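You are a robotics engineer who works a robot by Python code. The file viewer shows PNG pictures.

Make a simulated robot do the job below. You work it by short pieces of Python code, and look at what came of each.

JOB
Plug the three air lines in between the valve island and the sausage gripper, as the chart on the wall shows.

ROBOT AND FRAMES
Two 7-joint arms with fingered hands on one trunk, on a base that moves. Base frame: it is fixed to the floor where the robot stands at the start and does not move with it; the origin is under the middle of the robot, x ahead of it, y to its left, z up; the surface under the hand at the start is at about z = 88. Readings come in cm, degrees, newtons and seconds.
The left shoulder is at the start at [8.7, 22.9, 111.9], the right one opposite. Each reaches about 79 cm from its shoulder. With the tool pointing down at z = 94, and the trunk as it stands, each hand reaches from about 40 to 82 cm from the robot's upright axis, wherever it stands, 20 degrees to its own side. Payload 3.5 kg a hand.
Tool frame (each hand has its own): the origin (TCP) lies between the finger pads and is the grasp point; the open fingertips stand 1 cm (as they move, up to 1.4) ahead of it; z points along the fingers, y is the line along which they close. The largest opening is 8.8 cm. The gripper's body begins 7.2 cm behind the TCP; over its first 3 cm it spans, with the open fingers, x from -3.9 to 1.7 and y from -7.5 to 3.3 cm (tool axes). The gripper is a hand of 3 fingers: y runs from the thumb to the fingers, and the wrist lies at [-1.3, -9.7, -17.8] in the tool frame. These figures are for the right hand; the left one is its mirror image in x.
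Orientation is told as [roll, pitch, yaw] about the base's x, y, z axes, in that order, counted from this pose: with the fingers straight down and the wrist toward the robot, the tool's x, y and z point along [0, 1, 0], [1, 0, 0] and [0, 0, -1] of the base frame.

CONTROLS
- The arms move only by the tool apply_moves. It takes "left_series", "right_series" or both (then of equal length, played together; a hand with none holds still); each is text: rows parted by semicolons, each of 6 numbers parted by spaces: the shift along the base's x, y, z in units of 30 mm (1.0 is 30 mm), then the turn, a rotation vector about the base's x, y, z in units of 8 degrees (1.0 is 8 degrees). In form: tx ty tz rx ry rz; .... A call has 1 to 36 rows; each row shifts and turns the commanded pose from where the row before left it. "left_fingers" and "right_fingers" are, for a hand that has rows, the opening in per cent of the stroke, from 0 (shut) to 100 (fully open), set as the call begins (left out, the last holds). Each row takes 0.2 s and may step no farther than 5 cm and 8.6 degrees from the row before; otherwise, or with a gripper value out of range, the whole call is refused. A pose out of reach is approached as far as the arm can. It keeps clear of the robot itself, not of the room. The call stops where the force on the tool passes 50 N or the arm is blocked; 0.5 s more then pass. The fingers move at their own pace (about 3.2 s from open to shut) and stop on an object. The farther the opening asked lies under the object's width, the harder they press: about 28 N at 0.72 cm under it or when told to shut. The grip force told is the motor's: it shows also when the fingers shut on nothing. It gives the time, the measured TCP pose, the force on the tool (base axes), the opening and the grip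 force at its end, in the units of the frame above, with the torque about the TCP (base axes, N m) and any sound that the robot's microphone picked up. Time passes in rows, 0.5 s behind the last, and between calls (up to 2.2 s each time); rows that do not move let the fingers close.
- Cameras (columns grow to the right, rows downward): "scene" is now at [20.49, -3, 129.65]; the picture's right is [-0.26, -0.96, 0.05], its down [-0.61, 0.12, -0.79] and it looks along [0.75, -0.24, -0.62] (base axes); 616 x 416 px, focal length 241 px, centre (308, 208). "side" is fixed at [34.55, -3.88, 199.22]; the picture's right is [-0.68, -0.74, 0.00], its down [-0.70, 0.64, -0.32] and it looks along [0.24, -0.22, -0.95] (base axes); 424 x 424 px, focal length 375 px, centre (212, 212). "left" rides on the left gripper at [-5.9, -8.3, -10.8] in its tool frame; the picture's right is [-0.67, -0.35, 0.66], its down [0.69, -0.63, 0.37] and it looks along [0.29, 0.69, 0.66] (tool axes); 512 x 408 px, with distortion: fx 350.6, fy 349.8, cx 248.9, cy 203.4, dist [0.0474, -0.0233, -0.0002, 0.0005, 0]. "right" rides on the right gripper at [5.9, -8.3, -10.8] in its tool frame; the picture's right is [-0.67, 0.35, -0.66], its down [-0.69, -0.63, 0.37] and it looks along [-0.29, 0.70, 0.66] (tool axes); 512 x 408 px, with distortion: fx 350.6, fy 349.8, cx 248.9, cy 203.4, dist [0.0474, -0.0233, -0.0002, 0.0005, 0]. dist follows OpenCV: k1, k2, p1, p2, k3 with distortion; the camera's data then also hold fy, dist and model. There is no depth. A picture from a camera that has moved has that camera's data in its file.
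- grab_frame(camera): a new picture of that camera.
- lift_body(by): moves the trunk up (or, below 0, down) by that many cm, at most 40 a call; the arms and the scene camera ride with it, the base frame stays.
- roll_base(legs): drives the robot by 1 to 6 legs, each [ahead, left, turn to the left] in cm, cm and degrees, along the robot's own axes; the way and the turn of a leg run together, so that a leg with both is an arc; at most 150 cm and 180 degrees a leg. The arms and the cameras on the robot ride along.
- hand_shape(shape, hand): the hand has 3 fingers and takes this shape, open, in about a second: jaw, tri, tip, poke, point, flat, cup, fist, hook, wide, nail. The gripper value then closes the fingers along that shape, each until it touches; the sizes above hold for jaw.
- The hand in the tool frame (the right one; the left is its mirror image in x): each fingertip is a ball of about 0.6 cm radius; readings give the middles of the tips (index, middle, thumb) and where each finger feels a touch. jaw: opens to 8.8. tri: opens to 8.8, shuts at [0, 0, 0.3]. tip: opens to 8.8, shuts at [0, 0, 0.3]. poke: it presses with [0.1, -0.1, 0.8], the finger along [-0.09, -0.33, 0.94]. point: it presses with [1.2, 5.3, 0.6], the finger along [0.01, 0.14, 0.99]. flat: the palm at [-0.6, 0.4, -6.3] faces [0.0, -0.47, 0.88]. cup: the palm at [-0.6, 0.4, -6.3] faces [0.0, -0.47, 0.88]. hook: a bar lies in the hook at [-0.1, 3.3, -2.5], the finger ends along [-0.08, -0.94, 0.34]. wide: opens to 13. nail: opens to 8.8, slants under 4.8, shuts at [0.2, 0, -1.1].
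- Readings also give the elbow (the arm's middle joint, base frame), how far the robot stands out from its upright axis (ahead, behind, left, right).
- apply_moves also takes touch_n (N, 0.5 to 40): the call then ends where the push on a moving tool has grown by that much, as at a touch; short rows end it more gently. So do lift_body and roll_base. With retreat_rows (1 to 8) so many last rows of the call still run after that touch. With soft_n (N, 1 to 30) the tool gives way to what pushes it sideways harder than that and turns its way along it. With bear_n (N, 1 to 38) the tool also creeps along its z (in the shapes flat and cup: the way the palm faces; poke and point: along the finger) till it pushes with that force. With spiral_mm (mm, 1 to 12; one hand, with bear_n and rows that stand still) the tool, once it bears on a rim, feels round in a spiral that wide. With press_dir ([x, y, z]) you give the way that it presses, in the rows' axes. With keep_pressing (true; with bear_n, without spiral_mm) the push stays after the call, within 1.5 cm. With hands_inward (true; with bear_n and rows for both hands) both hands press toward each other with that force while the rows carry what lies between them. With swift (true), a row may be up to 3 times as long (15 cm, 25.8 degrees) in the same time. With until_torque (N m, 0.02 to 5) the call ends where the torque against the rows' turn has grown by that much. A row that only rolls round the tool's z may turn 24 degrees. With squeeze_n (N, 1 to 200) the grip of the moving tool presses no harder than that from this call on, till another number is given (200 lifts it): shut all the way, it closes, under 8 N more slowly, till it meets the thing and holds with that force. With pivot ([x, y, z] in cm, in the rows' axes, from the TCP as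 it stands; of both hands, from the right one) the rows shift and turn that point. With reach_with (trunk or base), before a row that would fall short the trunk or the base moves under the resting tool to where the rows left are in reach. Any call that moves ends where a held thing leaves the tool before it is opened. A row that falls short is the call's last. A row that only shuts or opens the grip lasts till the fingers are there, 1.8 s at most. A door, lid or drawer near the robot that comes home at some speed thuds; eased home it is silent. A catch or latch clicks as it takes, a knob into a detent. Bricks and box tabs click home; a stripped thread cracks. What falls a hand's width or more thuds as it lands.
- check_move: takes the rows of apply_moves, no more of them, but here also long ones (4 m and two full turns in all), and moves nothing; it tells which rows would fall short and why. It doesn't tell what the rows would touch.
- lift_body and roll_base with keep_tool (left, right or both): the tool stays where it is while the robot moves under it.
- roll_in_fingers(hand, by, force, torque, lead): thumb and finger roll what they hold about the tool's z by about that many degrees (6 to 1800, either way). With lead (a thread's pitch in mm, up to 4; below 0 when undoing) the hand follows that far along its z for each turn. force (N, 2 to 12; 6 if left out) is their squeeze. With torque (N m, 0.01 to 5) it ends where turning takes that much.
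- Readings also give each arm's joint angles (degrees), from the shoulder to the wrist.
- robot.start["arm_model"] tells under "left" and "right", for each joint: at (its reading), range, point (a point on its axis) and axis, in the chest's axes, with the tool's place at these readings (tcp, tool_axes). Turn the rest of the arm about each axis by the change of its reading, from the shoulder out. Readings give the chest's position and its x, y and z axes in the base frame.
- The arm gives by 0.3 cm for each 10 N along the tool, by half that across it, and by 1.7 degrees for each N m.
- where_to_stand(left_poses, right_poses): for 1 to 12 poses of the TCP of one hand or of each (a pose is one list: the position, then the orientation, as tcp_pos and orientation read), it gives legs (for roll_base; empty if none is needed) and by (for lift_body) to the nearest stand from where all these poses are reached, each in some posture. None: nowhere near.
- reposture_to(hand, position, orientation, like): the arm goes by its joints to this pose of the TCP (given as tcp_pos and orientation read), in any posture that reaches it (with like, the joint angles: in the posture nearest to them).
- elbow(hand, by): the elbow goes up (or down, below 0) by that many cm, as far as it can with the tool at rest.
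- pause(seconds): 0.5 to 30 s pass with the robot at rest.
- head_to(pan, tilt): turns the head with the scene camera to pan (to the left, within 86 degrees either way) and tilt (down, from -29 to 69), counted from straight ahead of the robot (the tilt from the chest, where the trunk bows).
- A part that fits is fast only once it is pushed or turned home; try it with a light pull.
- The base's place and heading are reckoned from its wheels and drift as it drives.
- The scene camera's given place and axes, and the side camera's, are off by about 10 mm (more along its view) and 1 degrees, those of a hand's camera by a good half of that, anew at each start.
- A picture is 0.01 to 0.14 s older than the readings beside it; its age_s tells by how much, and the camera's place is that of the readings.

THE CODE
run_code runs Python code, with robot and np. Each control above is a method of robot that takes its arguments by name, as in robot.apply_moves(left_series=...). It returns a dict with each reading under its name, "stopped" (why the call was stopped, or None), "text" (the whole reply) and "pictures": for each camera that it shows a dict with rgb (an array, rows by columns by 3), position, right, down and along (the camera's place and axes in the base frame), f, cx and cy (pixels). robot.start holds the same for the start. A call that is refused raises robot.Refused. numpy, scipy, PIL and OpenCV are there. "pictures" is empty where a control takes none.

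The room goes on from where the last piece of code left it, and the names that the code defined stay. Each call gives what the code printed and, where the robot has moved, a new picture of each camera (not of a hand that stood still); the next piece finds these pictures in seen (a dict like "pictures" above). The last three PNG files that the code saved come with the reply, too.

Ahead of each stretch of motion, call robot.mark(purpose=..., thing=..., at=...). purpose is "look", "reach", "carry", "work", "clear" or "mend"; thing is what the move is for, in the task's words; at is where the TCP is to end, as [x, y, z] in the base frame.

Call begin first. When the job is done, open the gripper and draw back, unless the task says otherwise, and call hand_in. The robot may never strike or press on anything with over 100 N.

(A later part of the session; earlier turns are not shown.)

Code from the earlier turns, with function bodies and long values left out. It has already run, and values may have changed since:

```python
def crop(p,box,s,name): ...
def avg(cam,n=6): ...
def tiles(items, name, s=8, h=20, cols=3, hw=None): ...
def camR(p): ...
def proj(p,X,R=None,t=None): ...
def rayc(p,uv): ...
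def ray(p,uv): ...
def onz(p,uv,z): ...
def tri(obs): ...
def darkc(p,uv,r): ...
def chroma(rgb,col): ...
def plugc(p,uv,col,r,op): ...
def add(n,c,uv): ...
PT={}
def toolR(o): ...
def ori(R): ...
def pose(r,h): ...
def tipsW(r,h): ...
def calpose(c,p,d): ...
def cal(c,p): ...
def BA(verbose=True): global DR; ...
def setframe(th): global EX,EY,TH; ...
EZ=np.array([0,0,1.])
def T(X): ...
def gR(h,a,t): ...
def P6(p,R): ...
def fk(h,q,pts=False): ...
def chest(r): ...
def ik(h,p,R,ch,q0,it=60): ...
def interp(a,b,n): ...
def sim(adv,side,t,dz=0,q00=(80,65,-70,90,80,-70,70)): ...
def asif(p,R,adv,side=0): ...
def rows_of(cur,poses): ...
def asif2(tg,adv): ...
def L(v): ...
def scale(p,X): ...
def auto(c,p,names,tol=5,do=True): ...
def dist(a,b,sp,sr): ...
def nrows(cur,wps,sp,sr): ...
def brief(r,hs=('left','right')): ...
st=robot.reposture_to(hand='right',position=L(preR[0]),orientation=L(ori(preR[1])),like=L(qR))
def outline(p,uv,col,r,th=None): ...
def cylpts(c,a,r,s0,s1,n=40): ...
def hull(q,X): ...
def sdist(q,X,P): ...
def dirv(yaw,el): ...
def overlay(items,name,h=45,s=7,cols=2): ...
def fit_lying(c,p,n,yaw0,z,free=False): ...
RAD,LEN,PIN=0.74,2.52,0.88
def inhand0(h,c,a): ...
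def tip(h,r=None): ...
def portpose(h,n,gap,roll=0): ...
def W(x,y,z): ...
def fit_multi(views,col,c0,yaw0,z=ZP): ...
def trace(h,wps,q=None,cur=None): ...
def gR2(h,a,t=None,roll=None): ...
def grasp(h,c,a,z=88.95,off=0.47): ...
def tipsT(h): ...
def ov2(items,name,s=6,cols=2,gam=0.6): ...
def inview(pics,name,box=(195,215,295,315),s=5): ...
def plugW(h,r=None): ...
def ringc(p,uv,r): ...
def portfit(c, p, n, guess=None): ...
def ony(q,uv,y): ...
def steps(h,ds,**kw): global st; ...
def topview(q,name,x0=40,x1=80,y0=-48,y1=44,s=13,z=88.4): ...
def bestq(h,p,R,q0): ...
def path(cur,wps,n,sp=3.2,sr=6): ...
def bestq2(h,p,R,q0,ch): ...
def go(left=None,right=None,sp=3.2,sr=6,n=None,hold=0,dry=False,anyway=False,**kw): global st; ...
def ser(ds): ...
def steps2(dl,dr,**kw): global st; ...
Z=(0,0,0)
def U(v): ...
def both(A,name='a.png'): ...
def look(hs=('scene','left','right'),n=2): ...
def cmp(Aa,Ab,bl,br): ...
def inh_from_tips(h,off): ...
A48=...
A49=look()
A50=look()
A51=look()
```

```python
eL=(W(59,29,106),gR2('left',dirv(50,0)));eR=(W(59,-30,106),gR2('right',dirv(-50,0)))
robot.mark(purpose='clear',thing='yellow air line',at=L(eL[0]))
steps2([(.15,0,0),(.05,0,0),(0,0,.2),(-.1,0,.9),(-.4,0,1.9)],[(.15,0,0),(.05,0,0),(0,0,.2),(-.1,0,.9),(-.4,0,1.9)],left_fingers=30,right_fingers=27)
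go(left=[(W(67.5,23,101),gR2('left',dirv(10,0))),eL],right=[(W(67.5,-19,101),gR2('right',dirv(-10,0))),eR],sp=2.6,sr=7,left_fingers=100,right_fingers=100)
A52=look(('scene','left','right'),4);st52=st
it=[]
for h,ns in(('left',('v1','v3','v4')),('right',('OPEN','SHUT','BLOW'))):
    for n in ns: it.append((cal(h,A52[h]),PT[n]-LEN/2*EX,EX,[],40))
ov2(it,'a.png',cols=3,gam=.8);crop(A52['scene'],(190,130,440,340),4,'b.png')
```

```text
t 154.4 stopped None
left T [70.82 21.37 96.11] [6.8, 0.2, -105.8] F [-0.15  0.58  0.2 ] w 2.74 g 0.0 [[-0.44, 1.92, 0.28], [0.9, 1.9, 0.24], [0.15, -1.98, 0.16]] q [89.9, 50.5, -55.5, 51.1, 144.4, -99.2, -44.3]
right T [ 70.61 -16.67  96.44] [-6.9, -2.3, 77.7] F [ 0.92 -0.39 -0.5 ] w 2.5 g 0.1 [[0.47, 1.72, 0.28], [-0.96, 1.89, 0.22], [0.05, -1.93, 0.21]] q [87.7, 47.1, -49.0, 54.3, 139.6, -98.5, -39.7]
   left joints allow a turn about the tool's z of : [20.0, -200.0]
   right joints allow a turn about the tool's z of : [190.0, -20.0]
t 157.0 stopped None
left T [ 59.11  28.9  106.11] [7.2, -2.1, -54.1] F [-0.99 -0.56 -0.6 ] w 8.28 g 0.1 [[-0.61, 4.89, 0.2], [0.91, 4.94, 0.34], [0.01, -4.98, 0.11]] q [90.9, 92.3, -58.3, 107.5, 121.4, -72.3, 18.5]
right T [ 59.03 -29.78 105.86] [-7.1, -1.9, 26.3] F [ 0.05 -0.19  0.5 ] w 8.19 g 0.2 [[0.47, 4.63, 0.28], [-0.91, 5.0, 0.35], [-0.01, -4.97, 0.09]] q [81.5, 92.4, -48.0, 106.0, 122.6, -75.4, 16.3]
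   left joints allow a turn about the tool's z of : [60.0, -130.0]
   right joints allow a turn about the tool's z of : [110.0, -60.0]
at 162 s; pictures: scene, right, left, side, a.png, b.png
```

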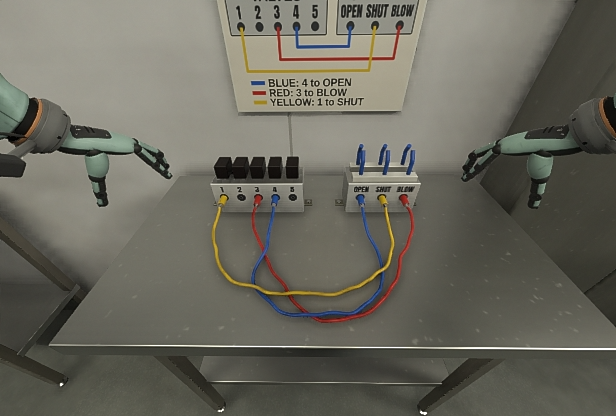

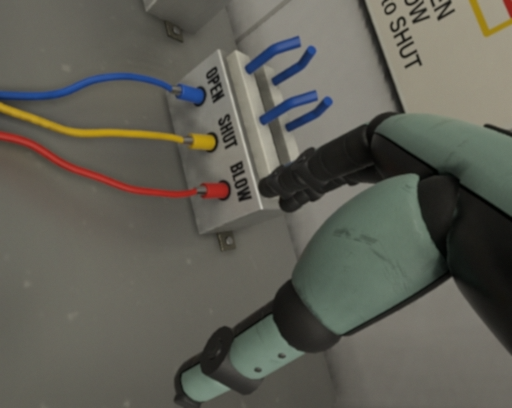

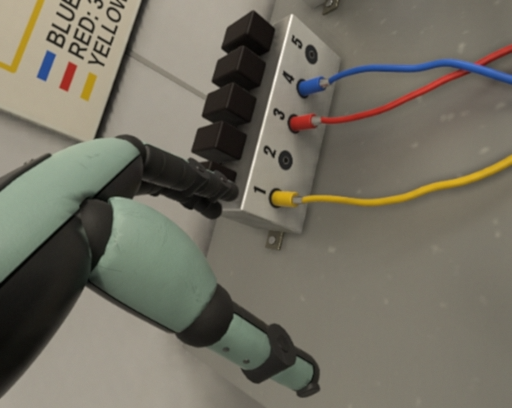

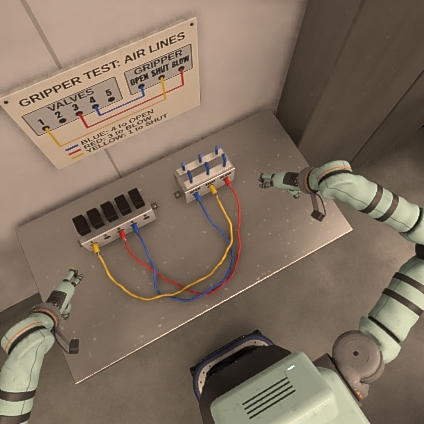

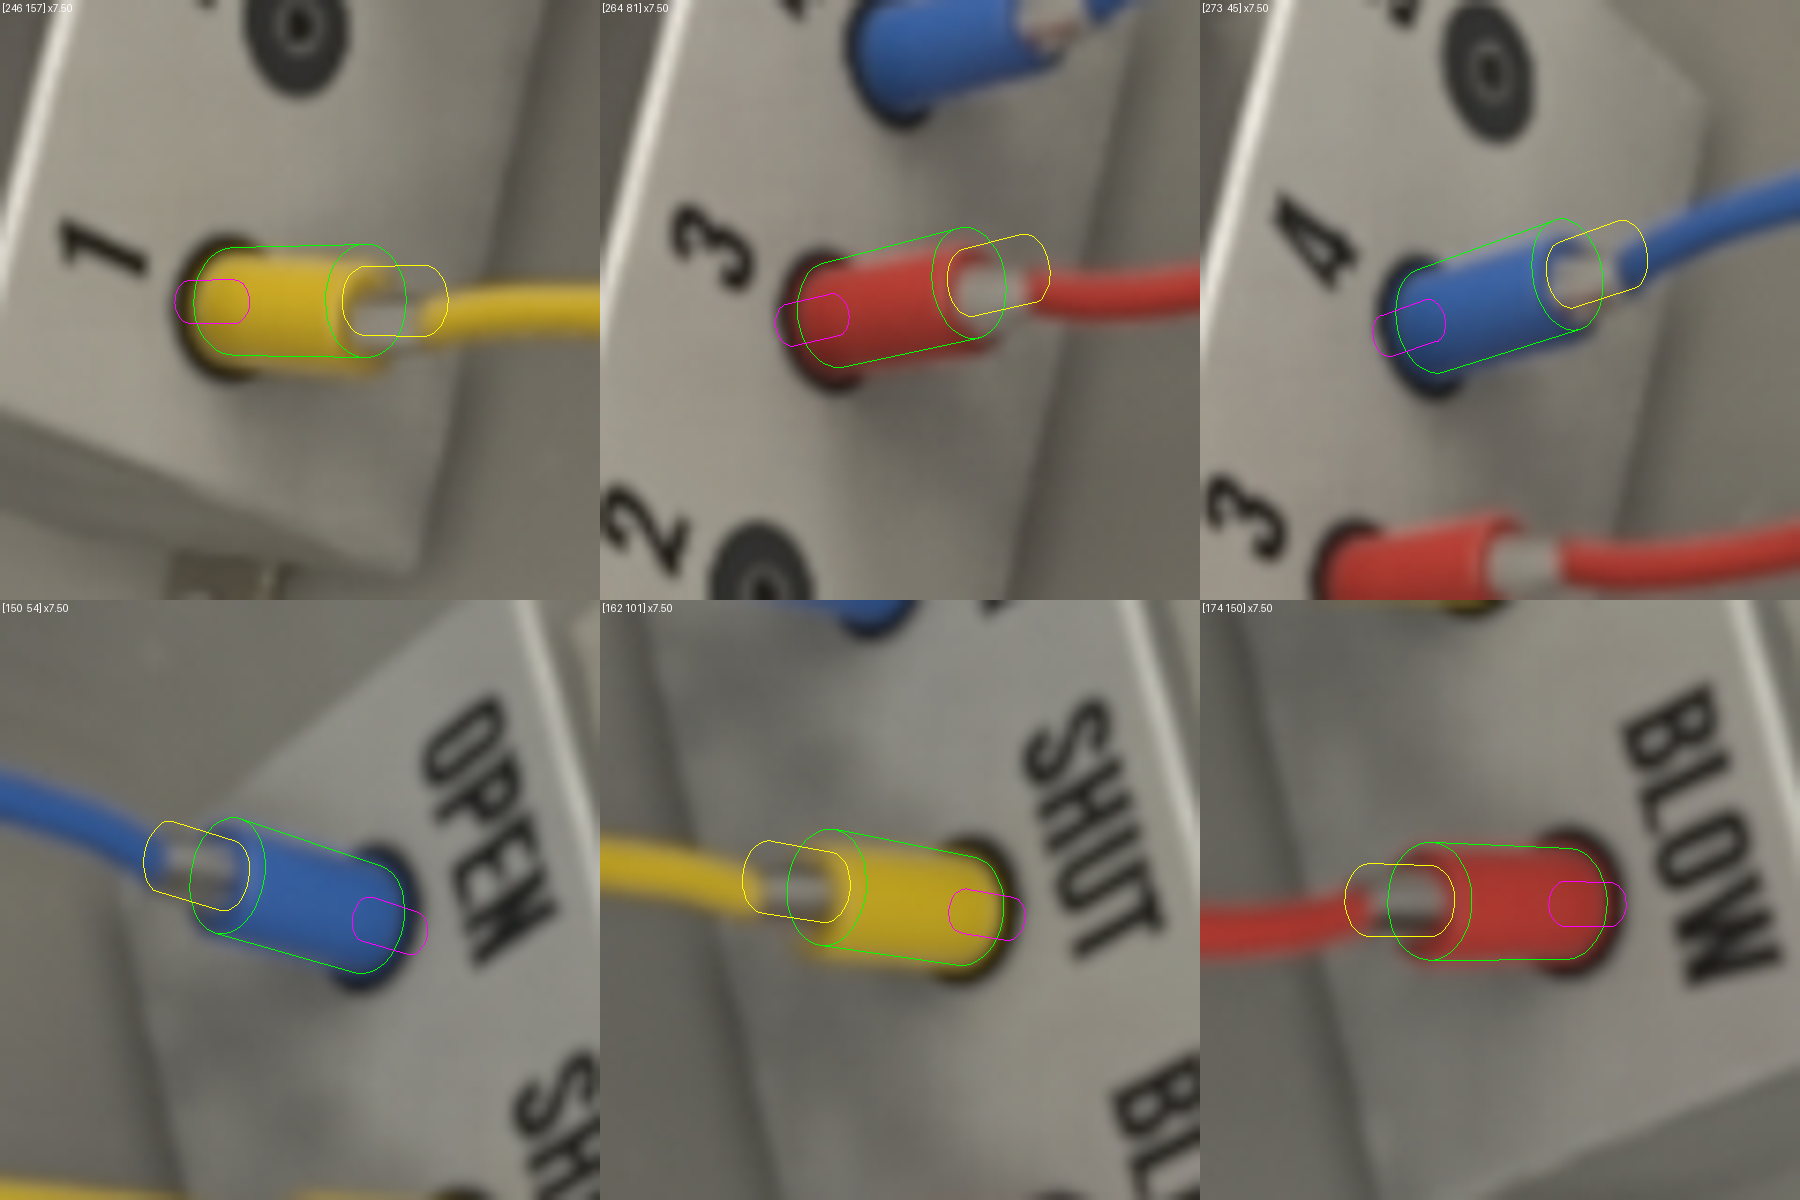

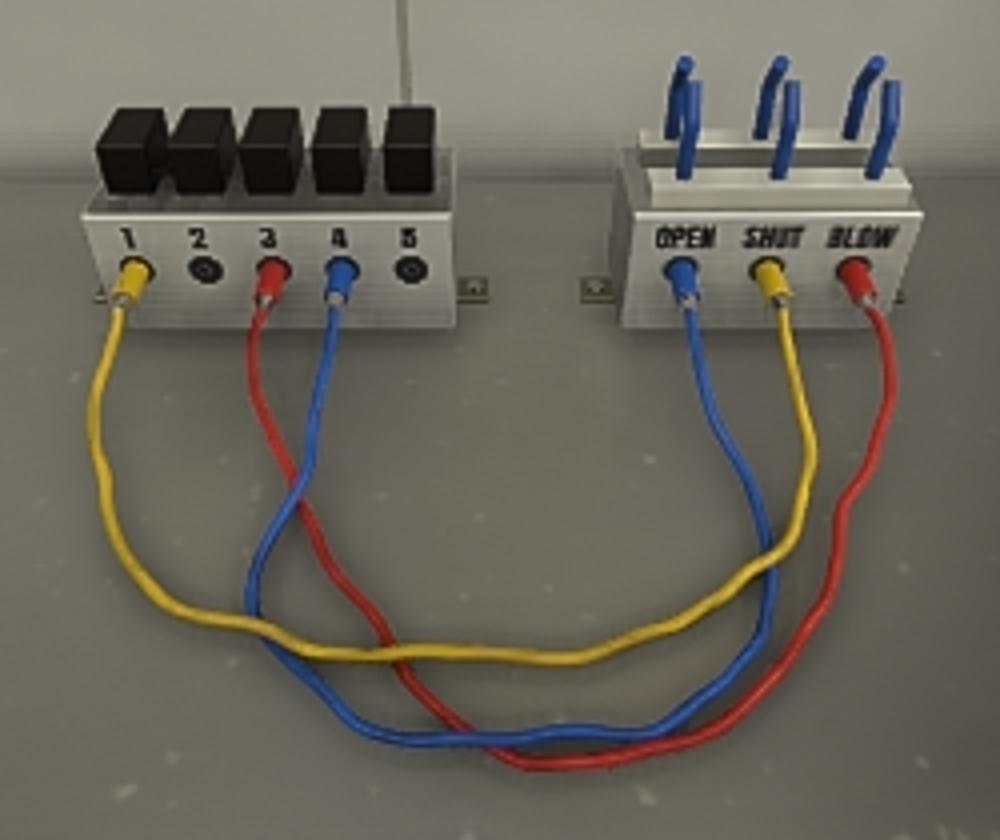

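Request:
hand_in()

```text
Handed in.
```

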